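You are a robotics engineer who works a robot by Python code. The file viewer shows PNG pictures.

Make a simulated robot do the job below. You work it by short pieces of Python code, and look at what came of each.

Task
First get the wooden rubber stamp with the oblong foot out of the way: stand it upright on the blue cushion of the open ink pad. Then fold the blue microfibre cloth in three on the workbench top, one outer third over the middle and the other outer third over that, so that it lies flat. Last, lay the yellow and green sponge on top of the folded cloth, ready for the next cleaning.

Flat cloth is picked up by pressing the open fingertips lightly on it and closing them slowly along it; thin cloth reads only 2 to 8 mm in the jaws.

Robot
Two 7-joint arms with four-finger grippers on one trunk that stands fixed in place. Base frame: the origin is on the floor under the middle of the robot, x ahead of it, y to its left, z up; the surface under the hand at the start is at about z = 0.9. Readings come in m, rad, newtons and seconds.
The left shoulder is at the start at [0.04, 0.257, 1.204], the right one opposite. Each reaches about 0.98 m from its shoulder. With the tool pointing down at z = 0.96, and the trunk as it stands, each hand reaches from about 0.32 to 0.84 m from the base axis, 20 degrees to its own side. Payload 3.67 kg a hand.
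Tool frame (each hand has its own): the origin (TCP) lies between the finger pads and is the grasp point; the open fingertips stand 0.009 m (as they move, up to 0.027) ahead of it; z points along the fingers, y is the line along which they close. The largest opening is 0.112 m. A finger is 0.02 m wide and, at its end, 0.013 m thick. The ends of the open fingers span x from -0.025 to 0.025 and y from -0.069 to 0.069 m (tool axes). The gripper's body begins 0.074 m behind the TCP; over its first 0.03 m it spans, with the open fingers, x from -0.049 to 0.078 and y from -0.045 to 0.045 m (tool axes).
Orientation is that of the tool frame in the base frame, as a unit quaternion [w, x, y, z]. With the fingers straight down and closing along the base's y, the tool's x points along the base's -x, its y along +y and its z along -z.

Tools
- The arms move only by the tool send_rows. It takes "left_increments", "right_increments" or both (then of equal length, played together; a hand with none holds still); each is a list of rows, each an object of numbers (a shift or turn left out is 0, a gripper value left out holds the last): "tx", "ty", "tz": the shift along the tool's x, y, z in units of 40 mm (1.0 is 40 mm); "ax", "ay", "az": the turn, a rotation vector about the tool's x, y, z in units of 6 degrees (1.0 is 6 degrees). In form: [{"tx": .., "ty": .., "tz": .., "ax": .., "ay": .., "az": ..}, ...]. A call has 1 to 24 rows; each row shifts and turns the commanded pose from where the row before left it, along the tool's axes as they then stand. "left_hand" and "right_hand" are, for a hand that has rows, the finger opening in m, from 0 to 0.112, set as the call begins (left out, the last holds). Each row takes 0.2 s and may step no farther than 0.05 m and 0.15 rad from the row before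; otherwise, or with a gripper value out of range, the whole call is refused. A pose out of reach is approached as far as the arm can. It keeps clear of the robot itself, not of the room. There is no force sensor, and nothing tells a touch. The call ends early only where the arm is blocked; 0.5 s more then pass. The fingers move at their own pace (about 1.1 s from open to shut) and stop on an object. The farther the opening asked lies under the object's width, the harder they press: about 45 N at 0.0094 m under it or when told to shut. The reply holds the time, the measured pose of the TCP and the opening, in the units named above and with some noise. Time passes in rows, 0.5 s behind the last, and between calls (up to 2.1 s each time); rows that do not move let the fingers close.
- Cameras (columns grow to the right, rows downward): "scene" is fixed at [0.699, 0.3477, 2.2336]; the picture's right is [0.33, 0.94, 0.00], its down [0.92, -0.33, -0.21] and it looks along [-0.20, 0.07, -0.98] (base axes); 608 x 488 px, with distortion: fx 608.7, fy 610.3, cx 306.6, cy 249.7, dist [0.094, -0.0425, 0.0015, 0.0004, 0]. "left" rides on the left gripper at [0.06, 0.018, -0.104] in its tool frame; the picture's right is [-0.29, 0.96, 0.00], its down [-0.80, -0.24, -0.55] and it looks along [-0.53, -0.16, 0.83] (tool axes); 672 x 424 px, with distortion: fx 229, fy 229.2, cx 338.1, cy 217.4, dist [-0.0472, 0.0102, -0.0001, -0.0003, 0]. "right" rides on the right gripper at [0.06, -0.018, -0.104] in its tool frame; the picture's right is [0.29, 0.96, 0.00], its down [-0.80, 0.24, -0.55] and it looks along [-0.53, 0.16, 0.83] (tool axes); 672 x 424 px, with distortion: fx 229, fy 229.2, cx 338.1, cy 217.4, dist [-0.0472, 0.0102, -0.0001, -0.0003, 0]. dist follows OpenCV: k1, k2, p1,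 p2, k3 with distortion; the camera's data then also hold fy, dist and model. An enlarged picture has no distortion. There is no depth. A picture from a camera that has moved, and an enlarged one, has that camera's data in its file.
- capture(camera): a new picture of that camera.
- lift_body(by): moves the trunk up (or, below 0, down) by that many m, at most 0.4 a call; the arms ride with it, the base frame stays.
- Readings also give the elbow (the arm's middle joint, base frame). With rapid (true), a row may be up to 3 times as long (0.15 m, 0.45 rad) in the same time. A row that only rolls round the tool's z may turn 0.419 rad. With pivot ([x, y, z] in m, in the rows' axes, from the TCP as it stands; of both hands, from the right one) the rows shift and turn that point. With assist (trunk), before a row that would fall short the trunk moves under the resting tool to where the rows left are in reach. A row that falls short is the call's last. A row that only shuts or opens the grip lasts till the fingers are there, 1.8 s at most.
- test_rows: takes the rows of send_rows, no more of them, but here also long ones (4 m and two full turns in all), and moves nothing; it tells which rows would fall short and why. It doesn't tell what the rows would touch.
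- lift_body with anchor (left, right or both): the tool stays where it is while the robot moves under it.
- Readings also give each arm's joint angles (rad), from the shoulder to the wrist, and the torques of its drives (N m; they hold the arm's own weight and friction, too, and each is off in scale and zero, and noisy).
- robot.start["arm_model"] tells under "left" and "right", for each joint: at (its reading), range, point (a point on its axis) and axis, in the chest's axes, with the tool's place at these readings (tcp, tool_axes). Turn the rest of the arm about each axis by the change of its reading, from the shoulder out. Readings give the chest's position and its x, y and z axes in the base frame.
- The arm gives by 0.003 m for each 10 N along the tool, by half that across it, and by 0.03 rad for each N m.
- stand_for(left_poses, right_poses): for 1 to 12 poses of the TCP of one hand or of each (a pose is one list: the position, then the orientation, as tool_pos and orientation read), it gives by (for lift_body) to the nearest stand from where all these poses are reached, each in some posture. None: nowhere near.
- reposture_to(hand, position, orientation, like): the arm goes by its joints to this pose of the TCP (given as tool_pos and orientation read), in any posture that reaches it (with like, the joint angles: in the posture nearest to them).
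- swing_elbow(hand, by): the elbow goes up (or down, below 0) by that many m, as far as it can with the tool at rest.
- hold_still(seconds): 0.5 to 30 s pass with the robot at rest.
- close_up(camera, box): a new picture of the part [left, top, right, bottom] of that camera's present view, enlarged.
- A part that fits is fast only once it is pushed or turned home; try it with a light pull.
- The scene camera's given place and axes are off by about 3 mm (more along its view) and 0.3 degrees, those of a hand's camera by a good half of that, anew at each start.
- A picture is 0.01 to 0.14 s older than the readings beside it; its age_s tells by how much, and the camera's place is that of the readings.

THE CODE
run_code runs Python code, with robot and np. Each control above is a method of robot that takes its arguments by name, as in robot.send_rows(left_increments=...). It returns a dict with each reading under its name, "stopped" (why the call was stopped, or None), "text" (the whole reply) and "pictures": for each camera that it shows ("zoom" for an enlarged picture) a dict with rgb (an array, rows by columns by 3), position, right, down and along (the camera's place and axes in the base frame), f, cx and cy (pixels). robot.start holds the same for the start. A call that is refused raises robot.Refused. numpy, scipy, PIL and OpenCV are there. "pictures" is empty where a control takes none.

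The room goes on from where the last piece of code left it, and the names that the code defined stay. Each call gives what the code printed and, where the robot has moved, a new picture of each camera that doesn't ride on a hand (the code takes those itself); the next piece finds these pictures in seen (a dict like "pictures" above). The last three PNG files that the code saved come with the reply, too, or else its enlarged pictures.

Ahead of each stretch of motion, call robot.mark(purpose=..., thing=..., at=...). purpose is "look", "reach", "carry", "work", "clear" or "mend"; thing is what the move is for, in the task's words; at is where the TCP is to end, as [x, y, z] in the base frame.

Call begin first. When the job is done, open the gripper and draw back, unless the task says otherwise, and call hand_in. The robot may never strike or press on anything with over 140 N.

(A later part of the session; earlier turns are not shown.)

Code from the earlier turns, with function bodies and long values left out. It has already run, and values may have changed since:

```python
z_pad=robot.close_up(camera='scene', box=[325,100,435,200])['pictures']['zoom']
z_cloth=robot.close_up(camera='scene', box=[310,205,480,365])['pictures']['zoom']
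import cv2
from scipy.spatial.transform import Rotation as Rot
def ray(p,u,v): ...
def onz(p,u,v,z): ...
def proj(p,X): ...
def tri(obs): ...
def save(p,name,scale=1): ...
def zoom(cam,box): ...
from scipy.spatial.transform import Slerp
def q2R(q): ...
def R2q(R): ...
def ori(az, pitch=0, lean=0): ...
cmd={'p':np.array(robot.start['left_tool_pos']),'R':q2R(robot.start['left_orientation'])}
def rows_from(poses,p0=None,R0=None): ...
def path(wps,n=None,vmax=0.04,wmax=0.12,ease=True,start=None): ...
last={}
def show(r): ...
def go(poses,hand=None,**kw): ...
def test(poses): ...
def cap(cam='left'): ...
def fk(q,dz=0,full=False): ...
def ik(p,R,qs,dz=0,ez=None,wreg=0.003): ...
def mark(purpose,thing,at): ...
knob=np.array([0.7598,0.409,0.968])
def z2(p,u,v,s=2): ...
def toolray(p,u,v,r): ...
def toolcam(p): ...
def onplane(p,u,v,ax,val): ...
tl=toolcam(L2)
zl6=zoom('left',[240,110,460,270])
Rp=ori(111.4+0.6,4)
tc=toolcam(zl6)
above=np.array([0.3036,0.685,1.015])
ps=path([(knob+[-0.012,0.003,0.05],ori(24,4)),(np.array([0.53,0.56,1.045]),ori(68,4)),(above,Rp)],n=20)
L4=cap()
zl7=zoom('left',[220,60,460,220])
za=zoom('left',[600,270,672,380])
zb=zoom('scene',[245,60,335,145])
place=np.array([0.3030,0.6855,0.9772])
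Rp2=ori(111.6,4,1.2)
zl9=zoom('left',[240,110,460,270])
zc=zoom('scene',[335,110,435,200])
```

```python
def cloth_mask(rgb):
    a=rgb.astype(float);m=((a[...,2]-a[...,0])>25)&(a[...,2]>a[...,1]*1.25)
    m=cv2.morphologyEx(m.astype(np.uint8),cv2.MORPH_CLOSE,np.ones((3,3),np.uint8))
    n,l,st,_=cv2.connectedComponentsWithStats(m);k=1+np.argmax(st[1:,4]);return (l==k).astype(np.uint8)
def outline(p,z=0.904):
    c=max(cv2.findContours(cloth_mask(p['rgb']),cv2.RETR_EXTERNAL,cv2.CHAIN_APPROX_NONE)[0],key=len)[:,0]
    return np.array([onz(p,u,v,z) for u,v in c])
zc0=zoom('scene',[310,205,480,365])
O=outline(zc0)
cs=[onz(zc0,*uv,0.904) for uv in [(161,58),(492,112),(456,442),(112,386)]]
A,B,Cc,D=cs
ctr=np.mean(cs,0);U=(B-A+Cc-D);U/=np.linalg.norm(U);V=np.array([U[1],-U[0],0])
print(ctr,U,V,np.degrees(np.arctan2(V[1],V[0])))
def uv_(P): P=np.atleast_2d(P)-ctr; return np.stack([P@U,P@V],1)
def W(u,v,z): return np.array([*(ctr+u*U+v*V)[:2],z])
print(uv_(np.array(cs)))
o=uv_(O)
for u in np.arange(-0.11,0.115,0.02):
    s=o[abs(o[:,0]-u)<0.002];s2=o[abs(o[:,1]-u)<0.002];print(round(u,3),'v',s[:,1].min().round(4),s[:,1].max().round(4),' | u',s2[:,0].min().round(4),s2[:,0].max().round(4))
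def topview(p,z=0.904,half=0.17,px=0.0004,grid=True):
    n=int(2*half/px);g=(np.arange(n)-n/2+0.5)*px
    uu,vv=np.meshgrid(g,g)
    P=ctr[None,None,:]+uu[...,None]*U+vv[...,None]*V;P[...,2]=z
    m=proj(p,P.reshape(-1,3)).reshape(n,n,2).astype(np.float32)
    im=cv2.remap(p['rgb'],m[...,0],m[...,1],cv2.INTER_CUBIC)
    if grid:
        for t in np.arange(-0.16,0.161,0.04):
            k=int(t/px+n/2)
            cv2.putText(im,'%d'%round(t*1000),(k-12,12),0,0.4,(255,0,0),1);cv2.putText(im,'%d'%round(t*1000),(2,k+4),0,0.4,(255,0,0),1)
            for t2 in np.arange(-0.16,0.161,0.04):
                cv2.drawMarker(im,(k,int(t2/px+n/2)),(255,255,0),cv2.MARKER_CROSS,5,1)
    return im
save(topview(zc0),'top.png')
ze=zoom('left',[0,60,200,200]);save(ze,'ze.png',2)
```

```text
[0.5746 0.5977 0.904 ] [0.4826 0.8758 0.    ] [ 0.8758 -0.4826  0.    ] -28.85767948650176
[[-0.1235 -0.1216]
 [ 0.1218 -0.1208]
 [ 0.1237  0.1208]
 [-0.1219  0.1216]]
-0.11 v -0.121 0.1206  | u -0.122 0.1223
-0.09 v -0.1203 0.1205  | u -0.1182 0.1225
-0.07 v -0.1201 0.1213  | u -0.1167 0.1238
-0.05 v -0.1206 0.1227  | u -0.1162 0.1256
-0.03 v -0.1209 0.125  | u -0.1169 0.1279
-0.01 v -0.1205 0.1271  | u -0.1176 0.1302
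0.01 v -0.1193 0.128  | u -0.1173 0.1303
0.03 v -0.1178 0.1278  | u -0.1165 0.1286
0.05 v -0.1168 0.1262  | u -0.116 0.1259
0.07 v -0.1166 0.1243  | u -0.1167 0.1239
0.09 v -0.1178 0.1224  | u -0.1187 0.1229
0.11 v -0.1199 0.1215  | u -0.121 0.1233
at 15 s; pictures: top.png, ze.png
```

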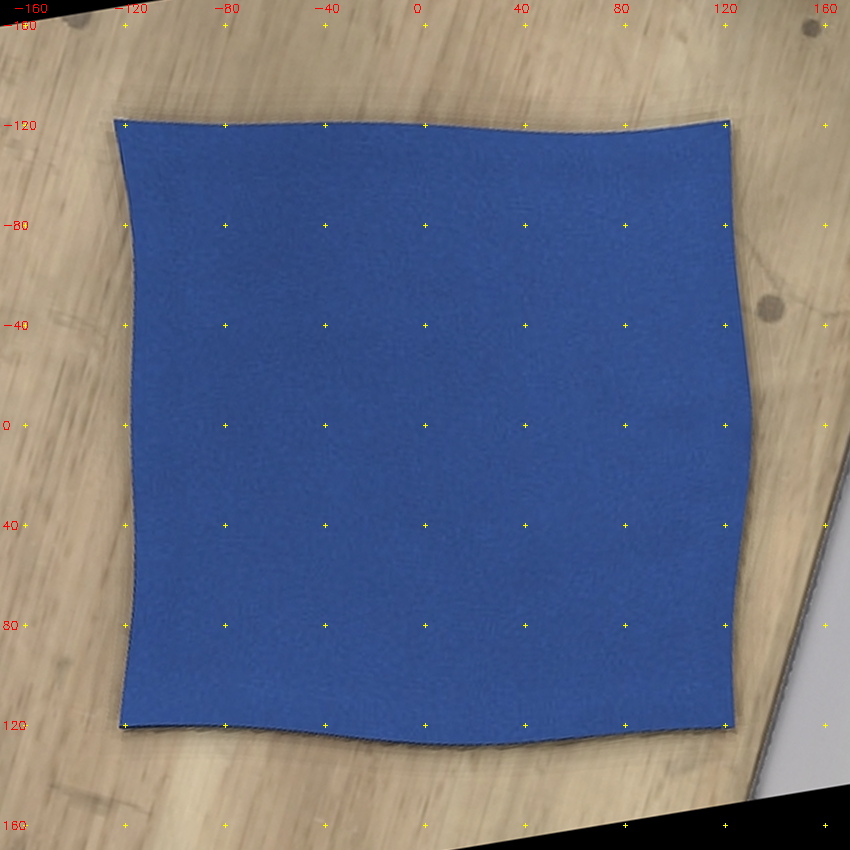

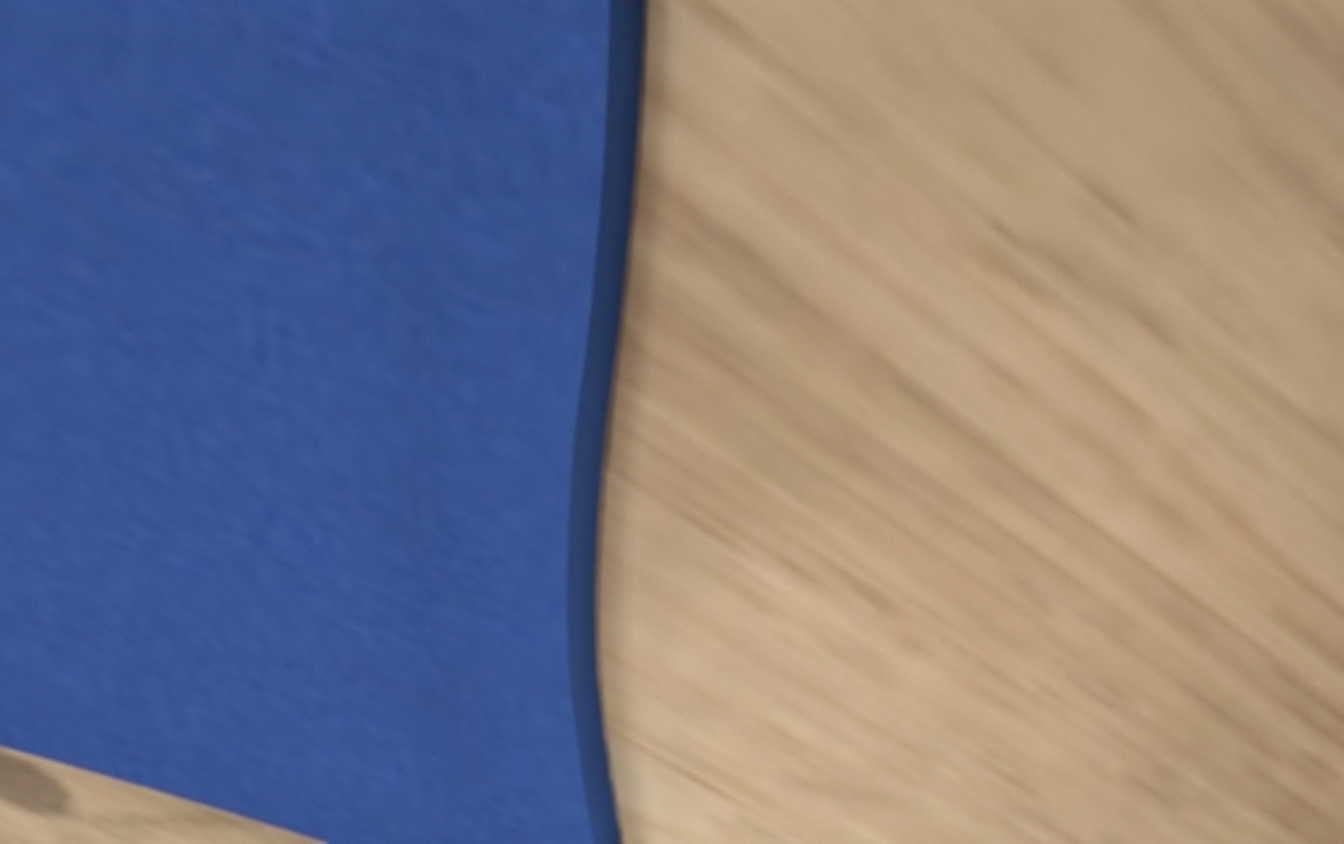

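```python
import matplotlib
matplotlib.use('Agg')
import matplotlib.pyplot as plt
L5=cap();save(L5,'l5.png',2)
def edgepts(p):
    a=cv2.GaussianBlur(p['rgb'].astype(np.float32),(0,0),1.0);g=a[...,2]-a[...,0]
    out=[]
    for v in range(3,g.shape[0]-3,2):
        row=g[v];i=np.where((row[:-1]>0)&(row[1:]<=0))[0]
        if len(i)==1:
            i=i[0];out.append(onz(p,i+row[i]/(row[i]-row[i+1]),v,0.901))
    return uv_(np.array(out)) if out else np.zeros((0,2))
fig,ax=plt.subplots(2,1,figsize=(14,9))
for box in ([40,0,152,70],[40,60,152,130],[40,120,152,190],[40,180,152,250]):
    e=edgepts(zoom('left',box))
    if len(e)>20:
        ax[0].plot(e[:,0],e[:,1],'.',ms=2)
        k=5;ax[1].plot(e[k:-k,0],(e[2*k:,1]-e[:-2*k,1])/(e[2*k:,0]-e[:-2*k,0]),'.',ms=3)
ax[0].set_ylim(-0.128,-0.112);ax[1].set_ylim(-0.2,0.2);ax[0].grid();ax[1].grid();plt.savefig('edge.png')
tl=toolcam(L5)
for nm,uvs in dict(open=[(300,498),(1093,285)],w70=[(425,430),(910,297)],w30=[(520,397),(783,323)],piv=[(360,645),(915,545)]).items():
    print(nm,[onplane(*z2(tl,*uv),0,0.027) for uv in uvs])
```

```text
Traceback (most recent call last):
  File "code18", line 2, in <module>
    import matplotlib
ModuleNotFoundError: No module named 'matplotlib'
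at 15 s; pictures: none, as the robot has not moved
```

```python
L5=cap();save(L5,'l5.png',2)
def edgepts(p):
    a=cv2.GaussianBlur(p['rgb'].astype(np.float32),(0,0),1.0);g=a[...,2]-a[...,0]
    out=[]
    for v in range(3,g.shape[0]-3,2):
        row=g[v];i=np.where((row[:-1]>0)&(row[1:]<=0))[0]
        if len(i)==1:
            i=i[0];out.append(onz(p,i+row[i]/(row[i]-row[i+1]),v,0.901))
    return uv_(np.array(out)) if out else np.zeros((0,2))
im=np.full((800,1300,3),255,np.uint8)
for t in range(-120,121,20):
    cv2.line(im,(650+5*t,0),(650+5*t,800),(220,220,220));cv2.putText(im,str(t),(640+5*t,12),0,0.4,(0,0,0))
for box,col in zip(([40,0,152,70],[40,60,152,130],[40,120,152,190],[40,180,152,250]),[(255,0,0),(0,150,0),(0,0,255),(0,0,0)]):
    e=edgepts(zoom('left',box))
    if len(e)>20:
        for a,b in e: cv2.circle(im,(int(650+5000*a),int(200+25000*(b+0.12))),1,col,-1)
        k=6
        for a,b in zip(e[k:-k,0],(e[2*k:,1]-e[:-2*k,1])/(e[2*k:,0]-e[:-2*k,0])): cv2.circle(im,(int(650+5000*a),int(600+1500*np.clip(b,-.3,.3))),1,col,-1)
save(im,'edge.png')
tl=toolcam(L5)
for nm,uvs in dict(open=[(300,498),(1093,285)],w70=[(425,430),(910,297)],w30=[(520,397),(783,323)],piv=[(360,645),(915,545)]).items():
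    print(nm,[onplane(*z2(tl,*uv),0,0.027) for uv in uvs])
```

```text
open [array([ 0.027 , -0.0621, -0.0435]), array([ 0.027 ,  0.068 , -0.0425])]
w70 [array([ 0.027 , -0.0428, -0.0296]), array([ 0.027 ,  0.0483, -0.0303])]
w30 [array([ 0.027 , -0.0228, -0.0268]), array([ 0.027 ,  0.0281, -0.0268])]
piv [array([ 0.027 , -0.0252, -0.0778]), array([ 0.027 ,  0.0288, -0.0784])]
at 15 s; pictures: l5.png, edge.png
```

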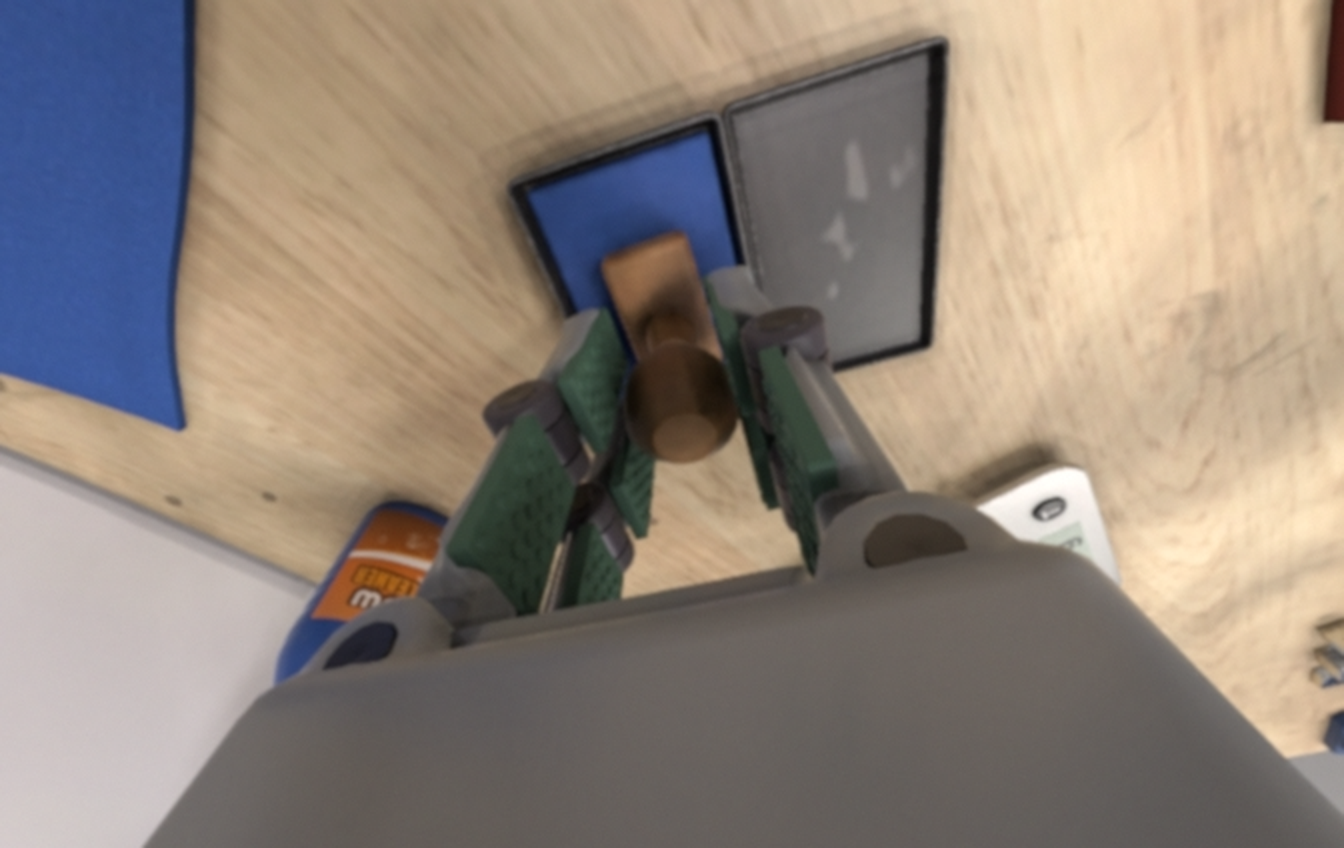

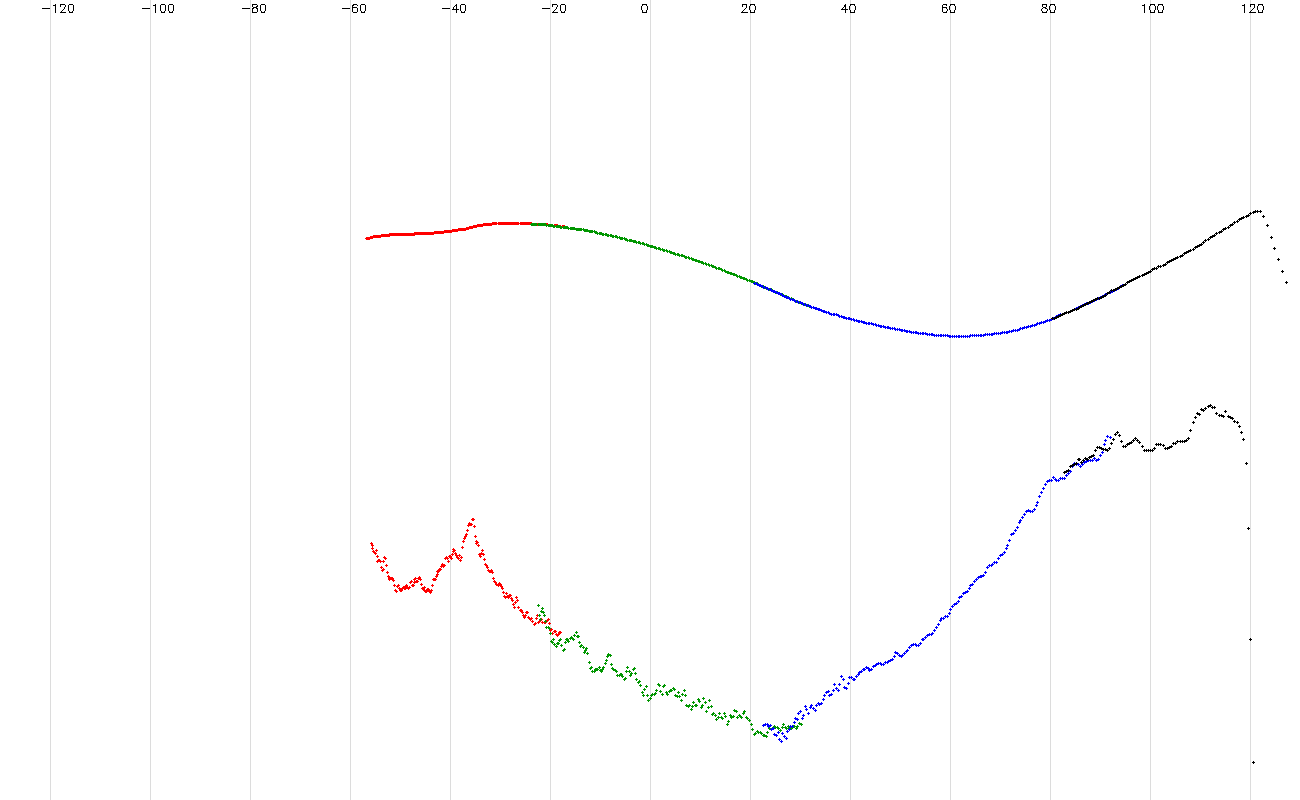

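```python
AZ=90+np.degrees(np.arctan2(V[1],V[0]));print(AZ, ori(AZ).apply([0,1,0]))
def tipoff(w): return 0.027-(0.052-np.sqrt(0.052**2-(w/2-0.0165)**2))
def tp(u,v,z,lean=0,w=0.006,pitch=0,az=None):
    R=ori(AZ if az is None else az,pitch,lean); return (W(u,v,z)-tipoff(w)*R.apply([0,0,1]),R)
up=(cmd['p']+[0,0,0.065],cmd['R'])
for ln in (25,35,45,55):
    print(ln);test([up,tp(0,-0.09,0.95),tp(0,-0.09,0.904),tp(0,-0.04,0.96,ln/2),tp(0,0.02,0.92,ln),tp(0,0.06,0.95,ln),tp(0,0.1,0.95),tp(0,0.1,0.904),tp(0,0.04,0.96,-ln/2),tp(0,-0.02,0.92,-ln),tp(0,-0.06,0.95,-ln)])
```

```text
61.14232051349824 [-0.8758  0.4826  0.    ]
25
every row is in reach
35
every row is in reach
45
left hand would fall short: row 6, 7 (row 6: joint 6 at its end (1 is at the shoulder); short by 0.046 m and 0.0 rad; another posture of the arm reaches the last pose; with assist the robot looks for a place from which the rows are in reach)
55
left hand would fall short: row 5, 6, 7 (row 5: joint 6 at its end (1 is at the shoulder); short by 0.017 m and 0.087 rad; another posture of the arm reaches the last pose; with assist the robot looks for a place from which the rows are in reach)
at 15 s; pictures: scene
```

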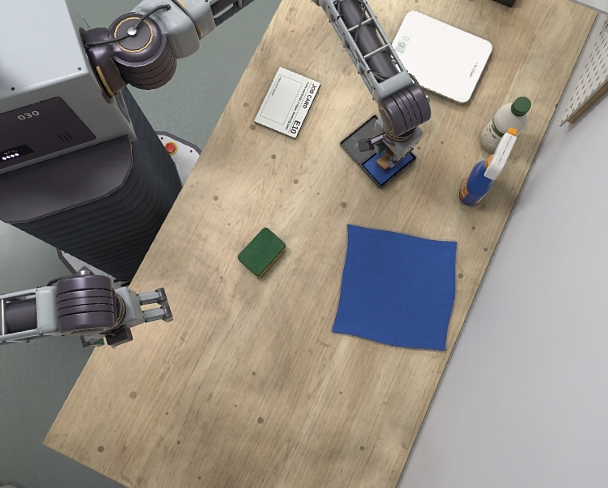

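```python
mark('clear','wooden rubber stamp',cmd['p']+[0,0,0.065])
p0=cmd['p'].copy()
go([(p0+[-0.001,0,0.003],cmd['R']),(p0+[-0.001,0,0.005],cmd['R']),(p0+[-0.001,0,0.012],cmd['R']),(p0+[0,0,0.035],cmd['R']),(p0+[0.004,0,0.062],cmd['R'])],hand=0.055)
hov=tp(0.003,-0.092,0.935,w=0.055)
mark('reach','blue microfibre cloth',hov[0])
go(path([(np.array([0.40,0.665,1.03]),ori(88,2)),hov],n=11))
L6=cap();save(L6,'l6.png',2)
zc=zoom('scene',[335,110,435,200]);save(zc,'zc.png',1)
zl10=zoom('left',[220,40,460,200]);save(zl10,'zl10.png',2)
```

```text
t 16.8 stopped None pos [0.3055 0.6866 1.0394] err mm [-1.5  1.1  0.2] rot err deg [ 0.05 -0.13 -0.11] w 0.0542
   q [1.632, 1.997, -1.468, 1.874, 1.527, -1.761, 1.812] tau [3.61, -1.99, 10.3, -0.17, -0.17, 0.01, 0.1] elbow [-0.0759, 0.5896, 1.1996] chest z 1.2038
t 19.4 stopped None pos [0.4959 0.6449 0.9595] err mm [ 0.4  0.1 -1.3] rot err deg [-0.2  -0.12 -0.22] w 0.0542
   q [1.482, 1.518, -1.518, 1.506, 1.569, -1.527, 1.054] tau [15.49, 4.02, 10.59, 0.44, -0.11, 0.1, 0.1] elbow [0.09, 0.6047, 1.2038] chest z 1.2026
at 19 s; pictures: scene, l6.png, zc.png, zl10.png
```

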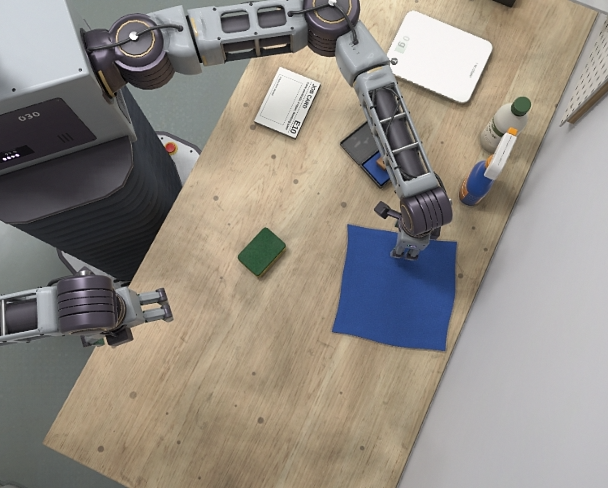

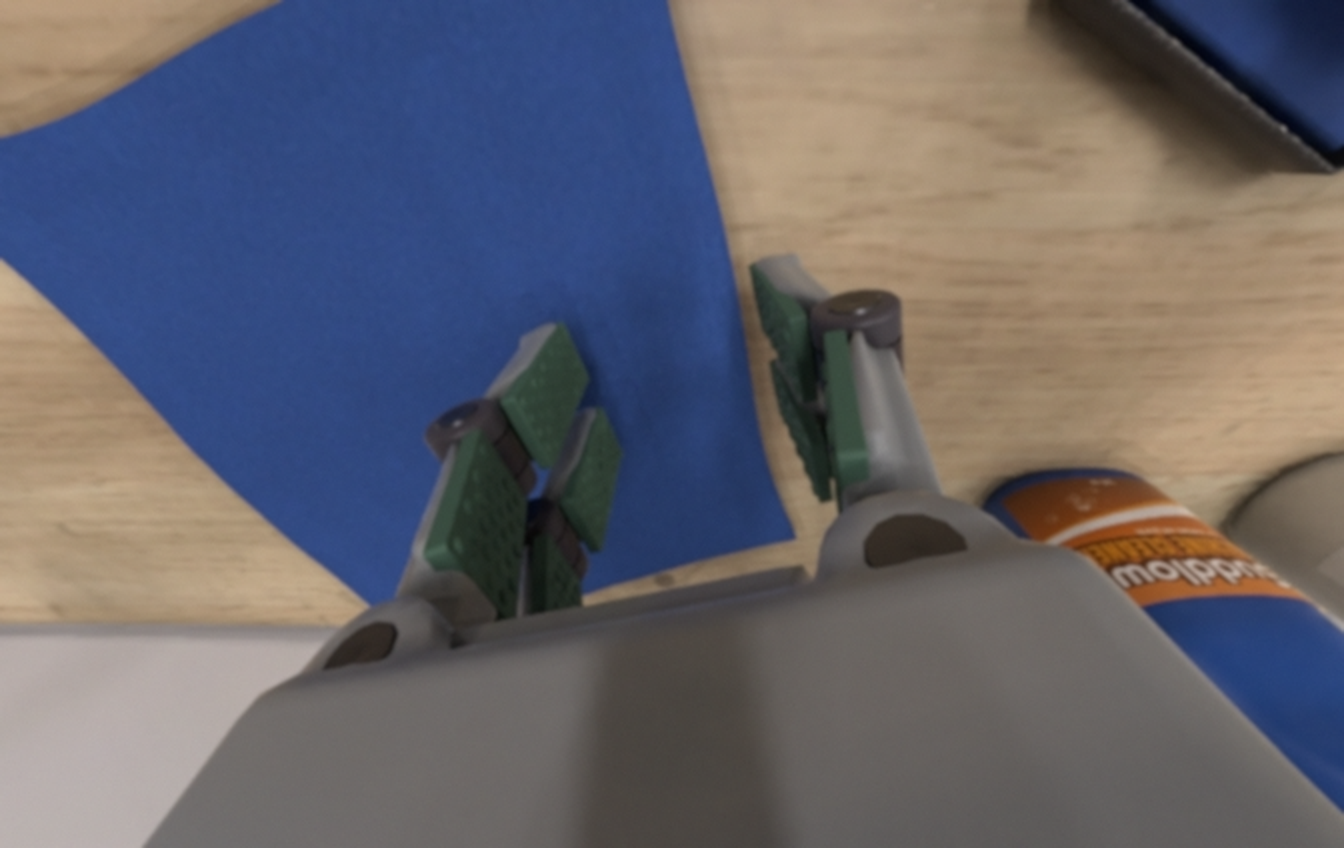

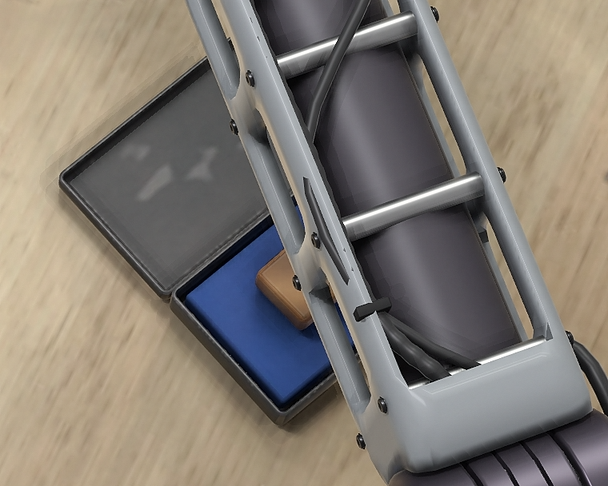

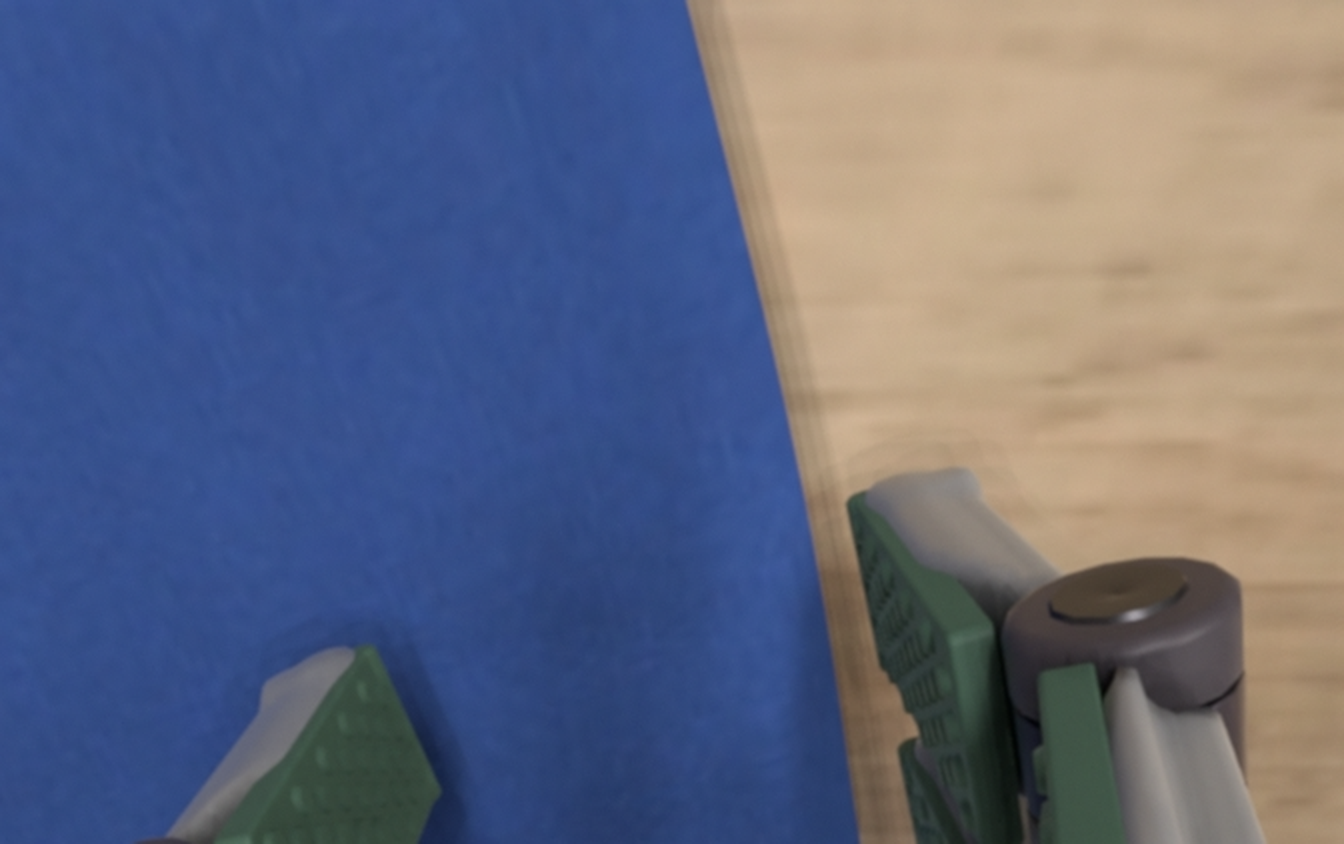

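```python
im=np.full((800,1300,3),255,np.uint8)
for t in range(-120,121,20):
    cv2.line(im,(650+5*t,0),(650+5*t,800),(220,220,220));cv2.putText(im,str(t),(640+5*t,12),0,0.4,(0,0,0))
E=[]
for box,col in zip(([300,0,412,70],[300,60,412,130],[300,120,412,190],[320,180,432,250],[340,210,452,280]),[(255,0,0),(0,150,0),(0,0,255),(0,0,0),(200,0,200)]):
    p=zoom('left',box)
    a=cv2.GaussianBlur(p['rgb'].astype(np.float32),(0,0),1.0);g=a[...,2]-a[...,0]-15;out=[]
    for v in range(3,g.shape[0]-3,2):
        row=g[v];i=np.where((row[:-1]>0)&(row[1:]<=0))[0]
        if len(i): i=i[0];out.append(onz(p,i+row[i]/(row[i]-row[i+1]),v,0.9045))
    e=uv_(np.array(out));E.append(e)
    for a,b in e: cv2.circle(im,(int(650+5000*a),int(200+25000*(b+0.12))),1,col,-1)
    k=5
    for a,b in zip(e[k:-k,0],(e[2*k:,1]-e[:-2*k,1])/(e[2*k:,0]-e[:-2*k,0])): cv2.circle(im,(int(650+5000*a),int(600+1500*np.clip(b,-.3,.3))),1,col,-1)
save(im,'edge.png')
E=np.vstack(E)
for u in (-0.02,0,0.02): print(u,E[abs(E[:,0]-u)<0.002,1].mean())
print('TCP uv',uv_(np.array(last['r']['left_tool_pos'])))
print('corner B',tri([z2(L6,795,539),(zc0,492,112)]), 'knot',tri([z2(L6,664,579),(zc0,503,215)]))
# where the camera puts the outer pad's tip
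o,d=ray(*z2(zl10,848,500));zt=last['r']['left_tool_pos'][2]-0.0258;print('outer tip',uv_(o+d*(zt-o[2])/d[2]))
o,d=ray(*z2(zl10,376,646));print('inner tip',uv_(o+d*(zt-o[2])/d[2]))
```

```text
-0.02 -0.12030754866318047
0 -0.11953096455411073
0.02 -0.11812083543411778
TCP uv [[ 0.0033 -0.0917]]
corner B (array([0.5277, 0.7627, 0.9032]), [0.0003447222491883645, 0.0003447222491883822]) knot (array([0.6009, 0.7423, 0.8973]), [0.0008209608034313233, 0.000820960803431162])
outer tip [[-0.0218 -0.1234]]
inner tip [[-0.0216 -0.0677]]
at 19 s; pictures: edge.png
```

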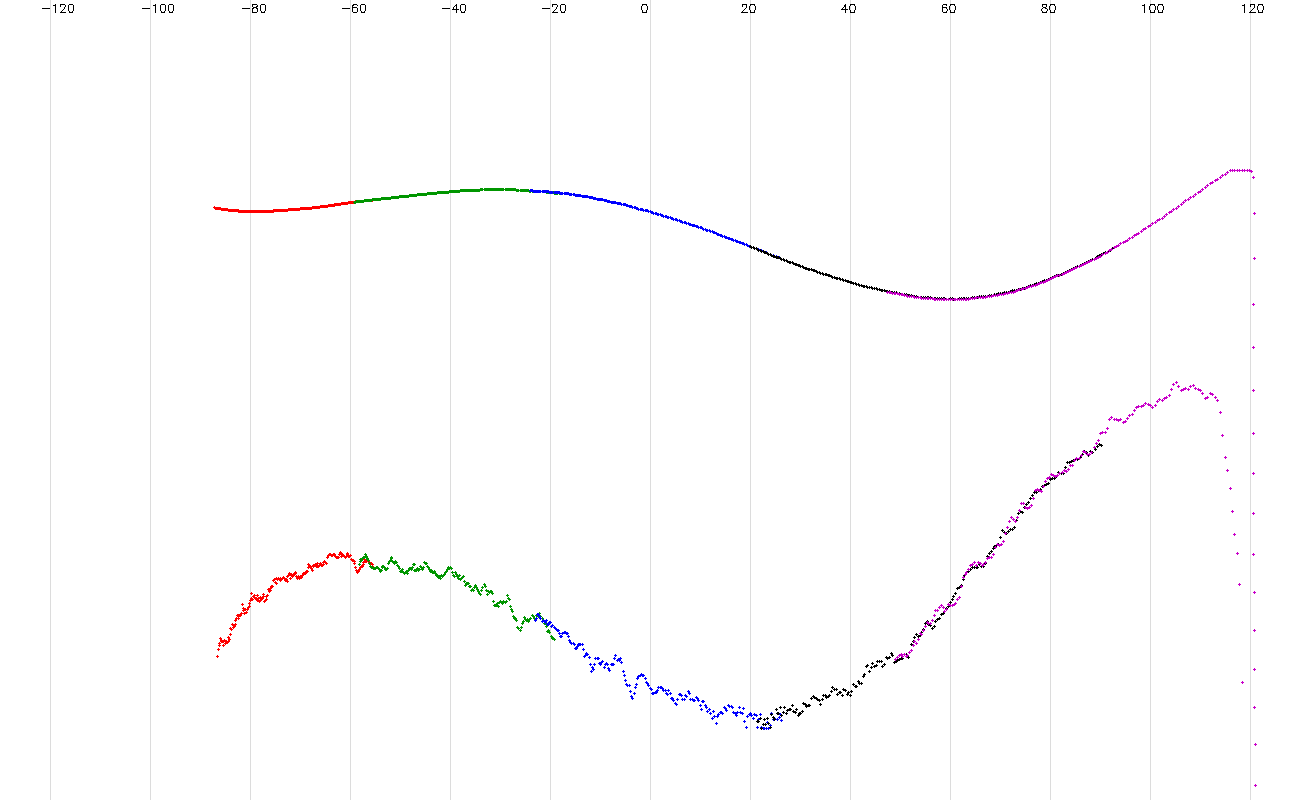

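```python
pin=tp(0.003,-0.0855,0.9025,w=0.054)
mark('reach','blue microfibre cloth',pin[0])
p0=cmd['p'].copy()
go([(np.r_[(p0+(pin[0]-p0)*min(1,s*1.4))[:2],(p0+(pin[0]-p0)*s)[2]],pin[1]) for s in (0.25,0.55,0.8,0.93,1.0)])
zl11=zoom('left',[220,100,460,260]);save(zl11,'zl11.png',2)
zc=zoom('scene',[355,205,455,285]);save(zc,'zc.png',2)
```

```text
t 20.7 stopped None pos [0.5008 0.6418 0.9292] err mm [-0.4  0.2  0.8] rot err deg [-0.08 -0.31  0.04] w 0.0542
   q [1.433, 1.499, -1.536, 1.494, 1.569, -1.459, 1.063] tau [14.46, 4.32, 9.54, -0.59, -0.05, 0.11, 0.03] elbow [0.1, 0.6055, 1.1979] chest z 1.2027
at 21 s; pictures: scene, zl11.png, zc.png
```

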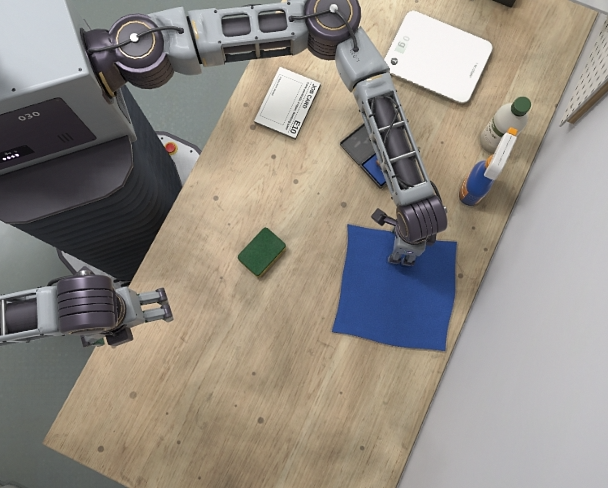

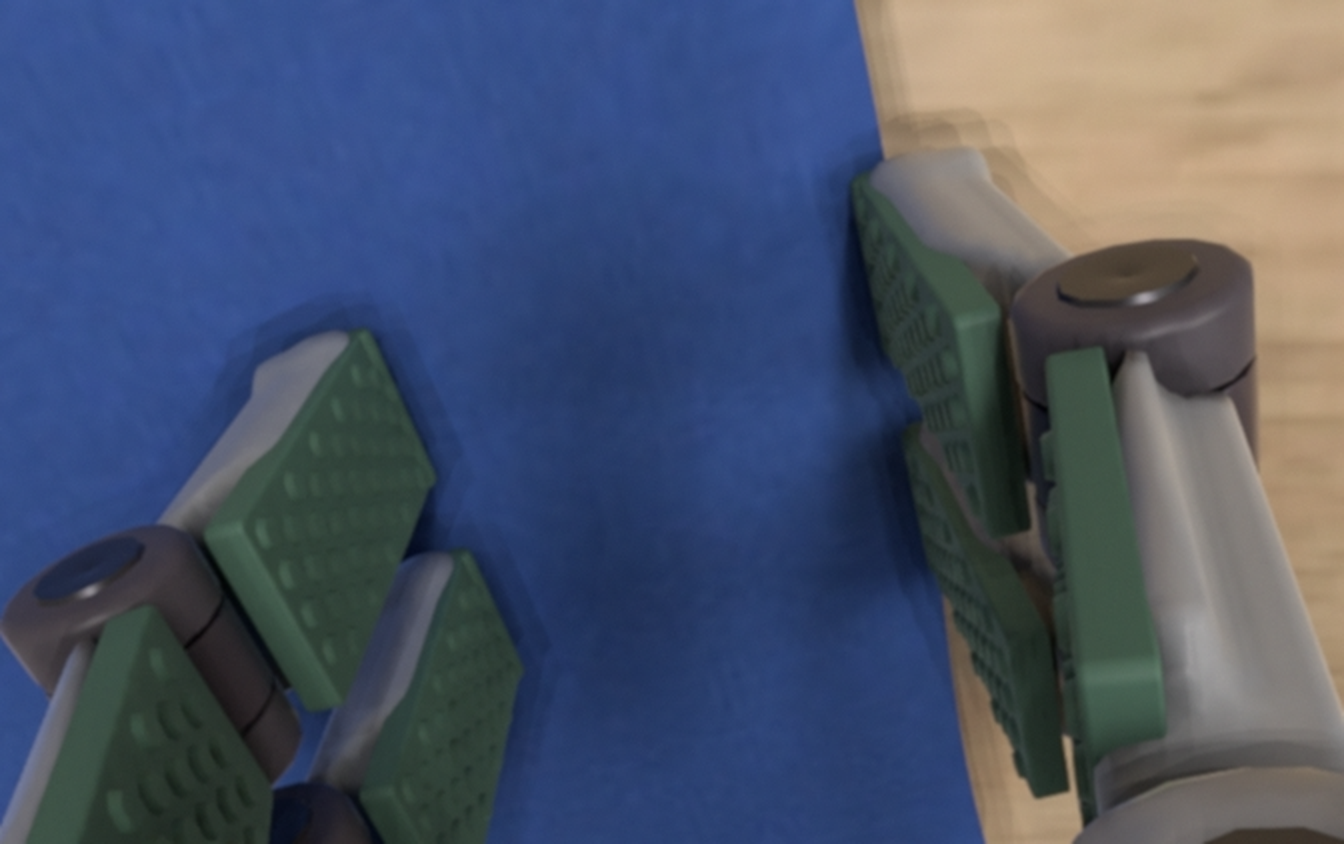

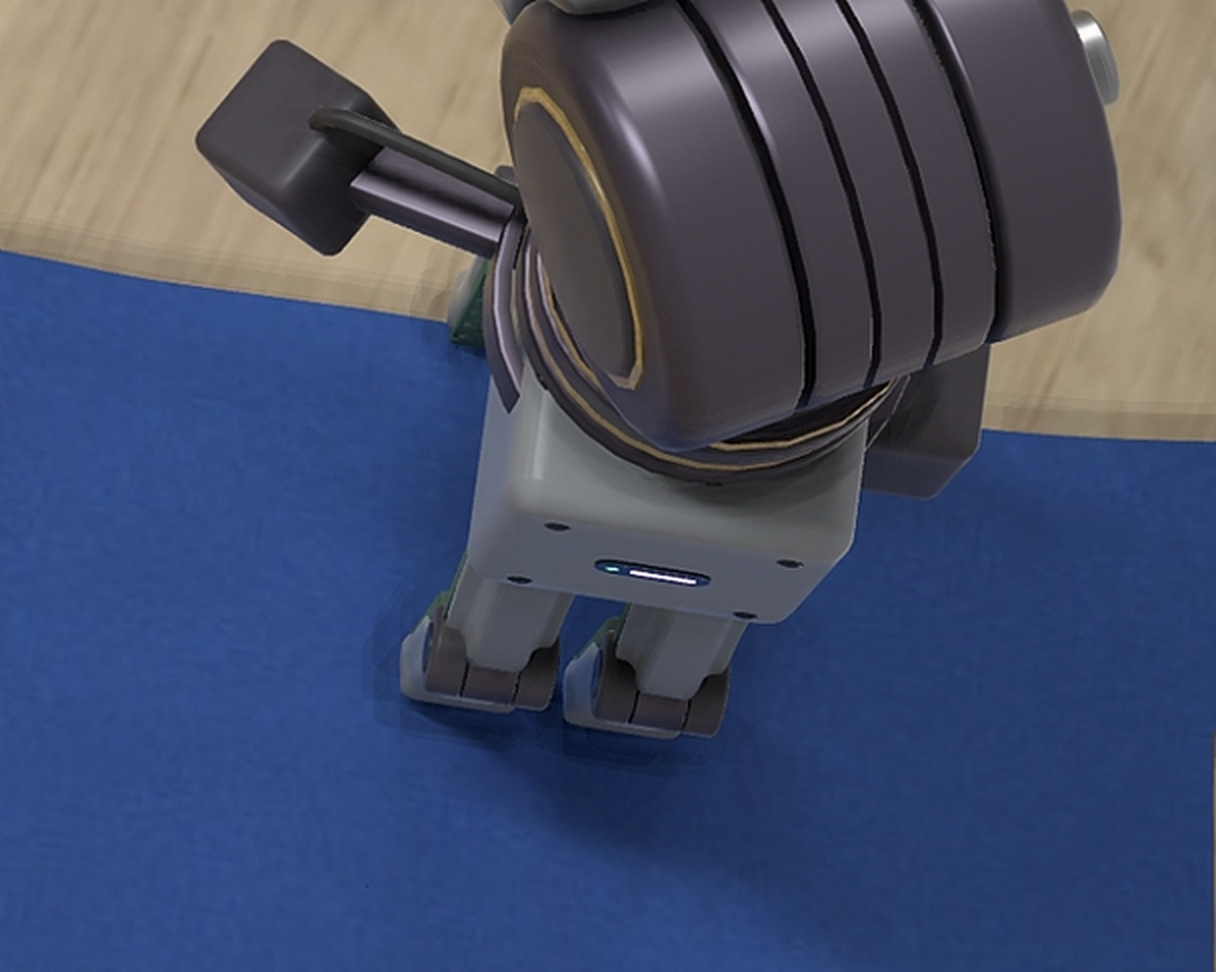

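```python
mark('work','blue microfibre cloth',cmd['p'])
go([(cmd['p']+[0,0,-0.0005],cmd['R'])],hand=0.044)
go([(cmd['p'],cmd['R'])],hand=0.034)
zl11=zoom('left',[220,100,460,260]);save(zl11,'zl11.png',2)
zc=zoom('scene',[330,200,480,320]);save(zc,'zc.png',2)
```

```text
t 21.5 stopped None pos [0.5012 0.6416 0.9304] err mm [-0.  -0.   2.5] rot err deg [-0.14 -0.22  0.04] w 0.0417
   q [1.433, 1.496, -1.534, 1.491, 1.571, -1.461, 1.061] tau [13.77, 3.7, 8.9, 0.44, 0.0, -0.15, 0.1] elbow [0.0977, 0.6027, 1.1963] chest z 1.2027
t 22.0 stopped None pos [0.5016 0.6415 0.9307] err mm [ 0.4 -0.1  2.8] rot err deg [-0.34 -0.33 -0.06] w 0.0337
   q [1.433, 1.496, -1.534, 1.489, 1.573, -1.459, 1.059] tau [13.3, 5.08, 8.67, -0.81, -0.17, -0.08, 0.02] elbow [0.0977, 0.6027, 1.1963] chest z 1.2032
at 22 s; pictures: scene, zl11.png, zc.png
```

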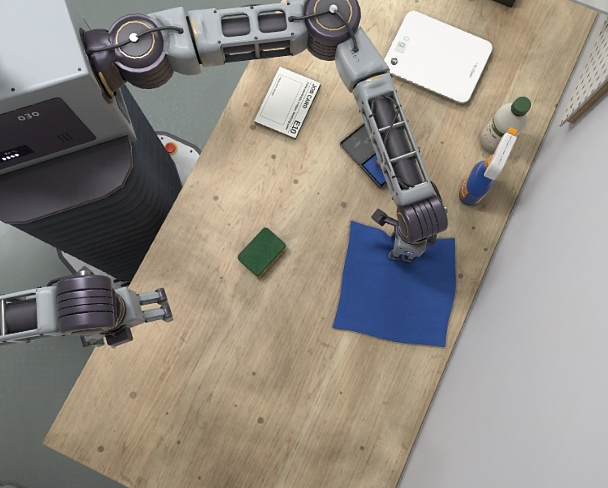

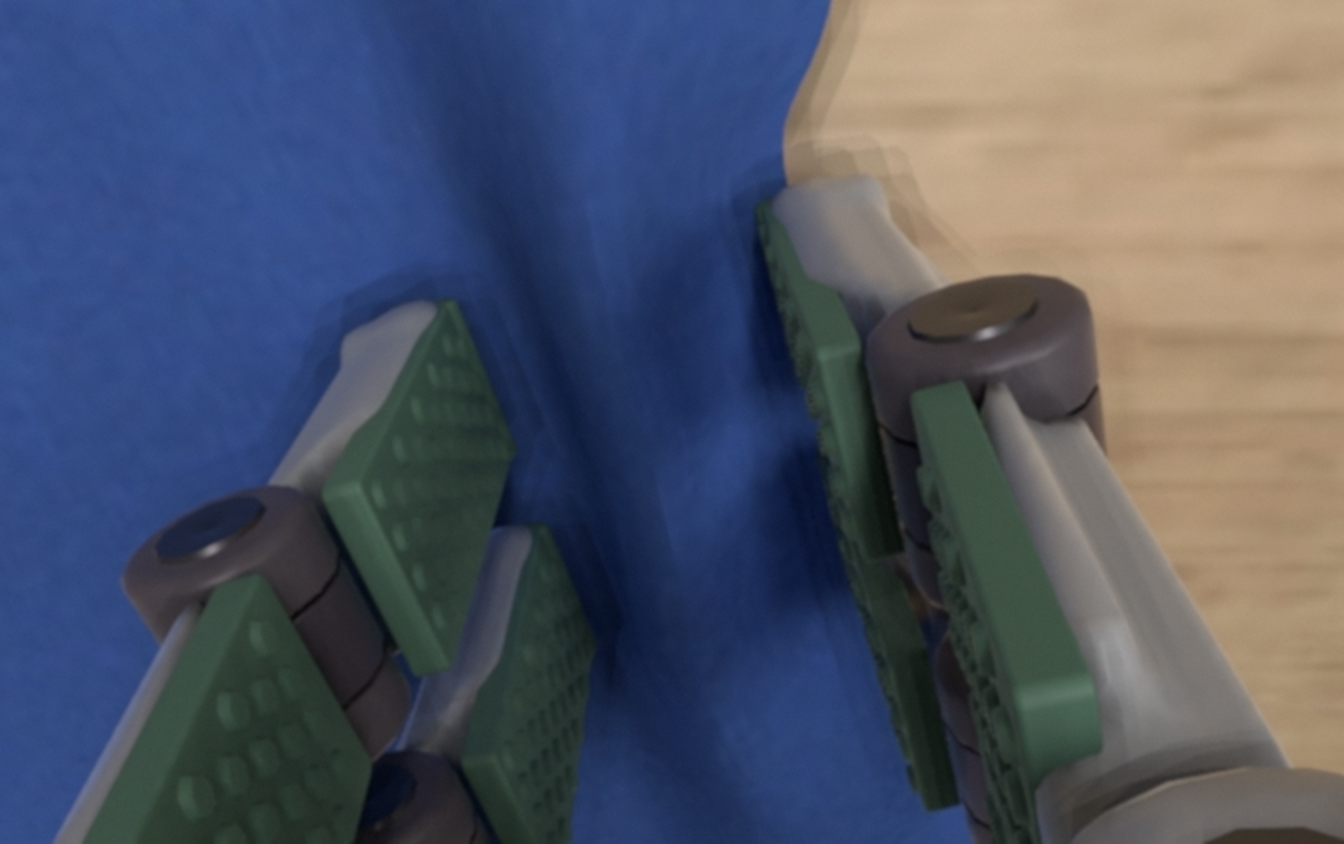

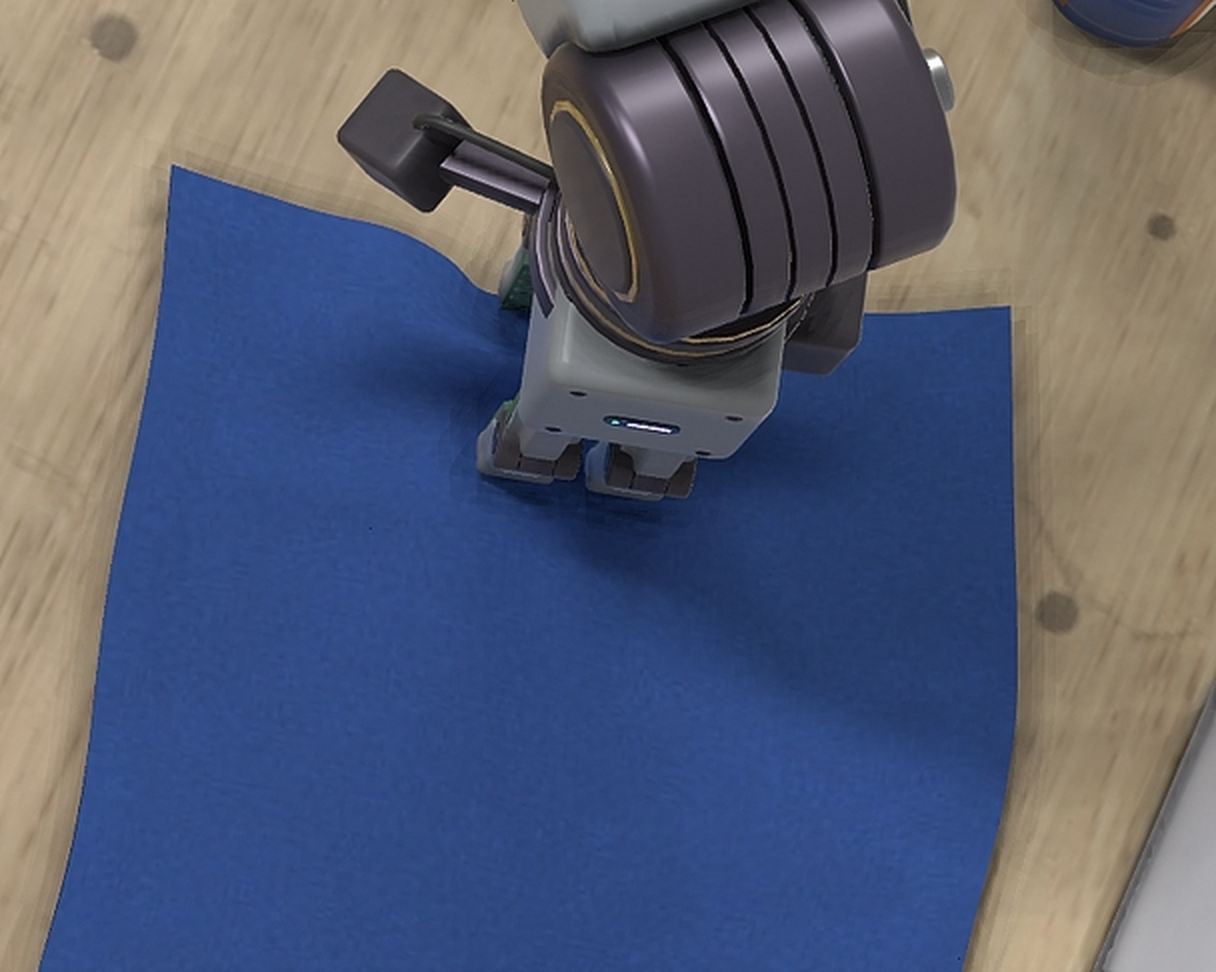

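```python
go([(cmd['p'],cmd['R'])],hand=0.024)
go([(cmd['p'],cmd['R'])],hand=0.014)
go([(cmd['p'],cmd['R'])],hand=0.0)
L7=cap();save(L7,'l7.png',2)
zl11=zoom('left',[220,100,460,260]);save(zl11,'zl11.png',2)
zc=zoom('scene',[310,200,480,360]);save(topview(zc),'top.png')
```

```text
t 27.2 stopped None pos [0.5013 0.6419 0.9306] err mm [0.1 0.3 2.7] rot err deg [-0.26 -0.02  0.04] w 0.0239
   q [1.433, 1.494, -1.534, 1.487, 1.571, -1.464, 1.059] tau [12.86, 5.1, 8.29, -0.46, -0.18, -0.17, 0.05] elbow [0.0983, 0.6061, 1.1954] chest z 1.2032
t 32.4 stopped None pos [0.5014 0.6415 0.9303] err mm [ 0.2 -0.1  2.4] rot err deg [-0.49 -0.29  0.04] w 0.0144
   q [1.431, 1.496, -1.534, 1.489, 1.573, -1.461, 1.059] tau [13.55, 5.8, 8.64, -0.76, -0.29, -0.34, 0.04] elbow [0.097, 0.6068, 1.1952] chest z 1.2032
t 33.6 stopped None pos [0.5011 0.6416 0.9301] err mm [-0.1 -0.   2.2] rot err deg [-0.2  -0.12 -0.06] w 0.005
   q [1.431, 1.496, -1.532, 1.492, 1.571, -1.459, 1.061] tau [13.72, 4.55, 9.02, 0.35, 0.14, -0.12, 0.01] elbow [0.097, 0.6068, 1.1952] chest z 1.2032
at 34 s; pictures: scene, l7.png, zl11.png, top.png
```

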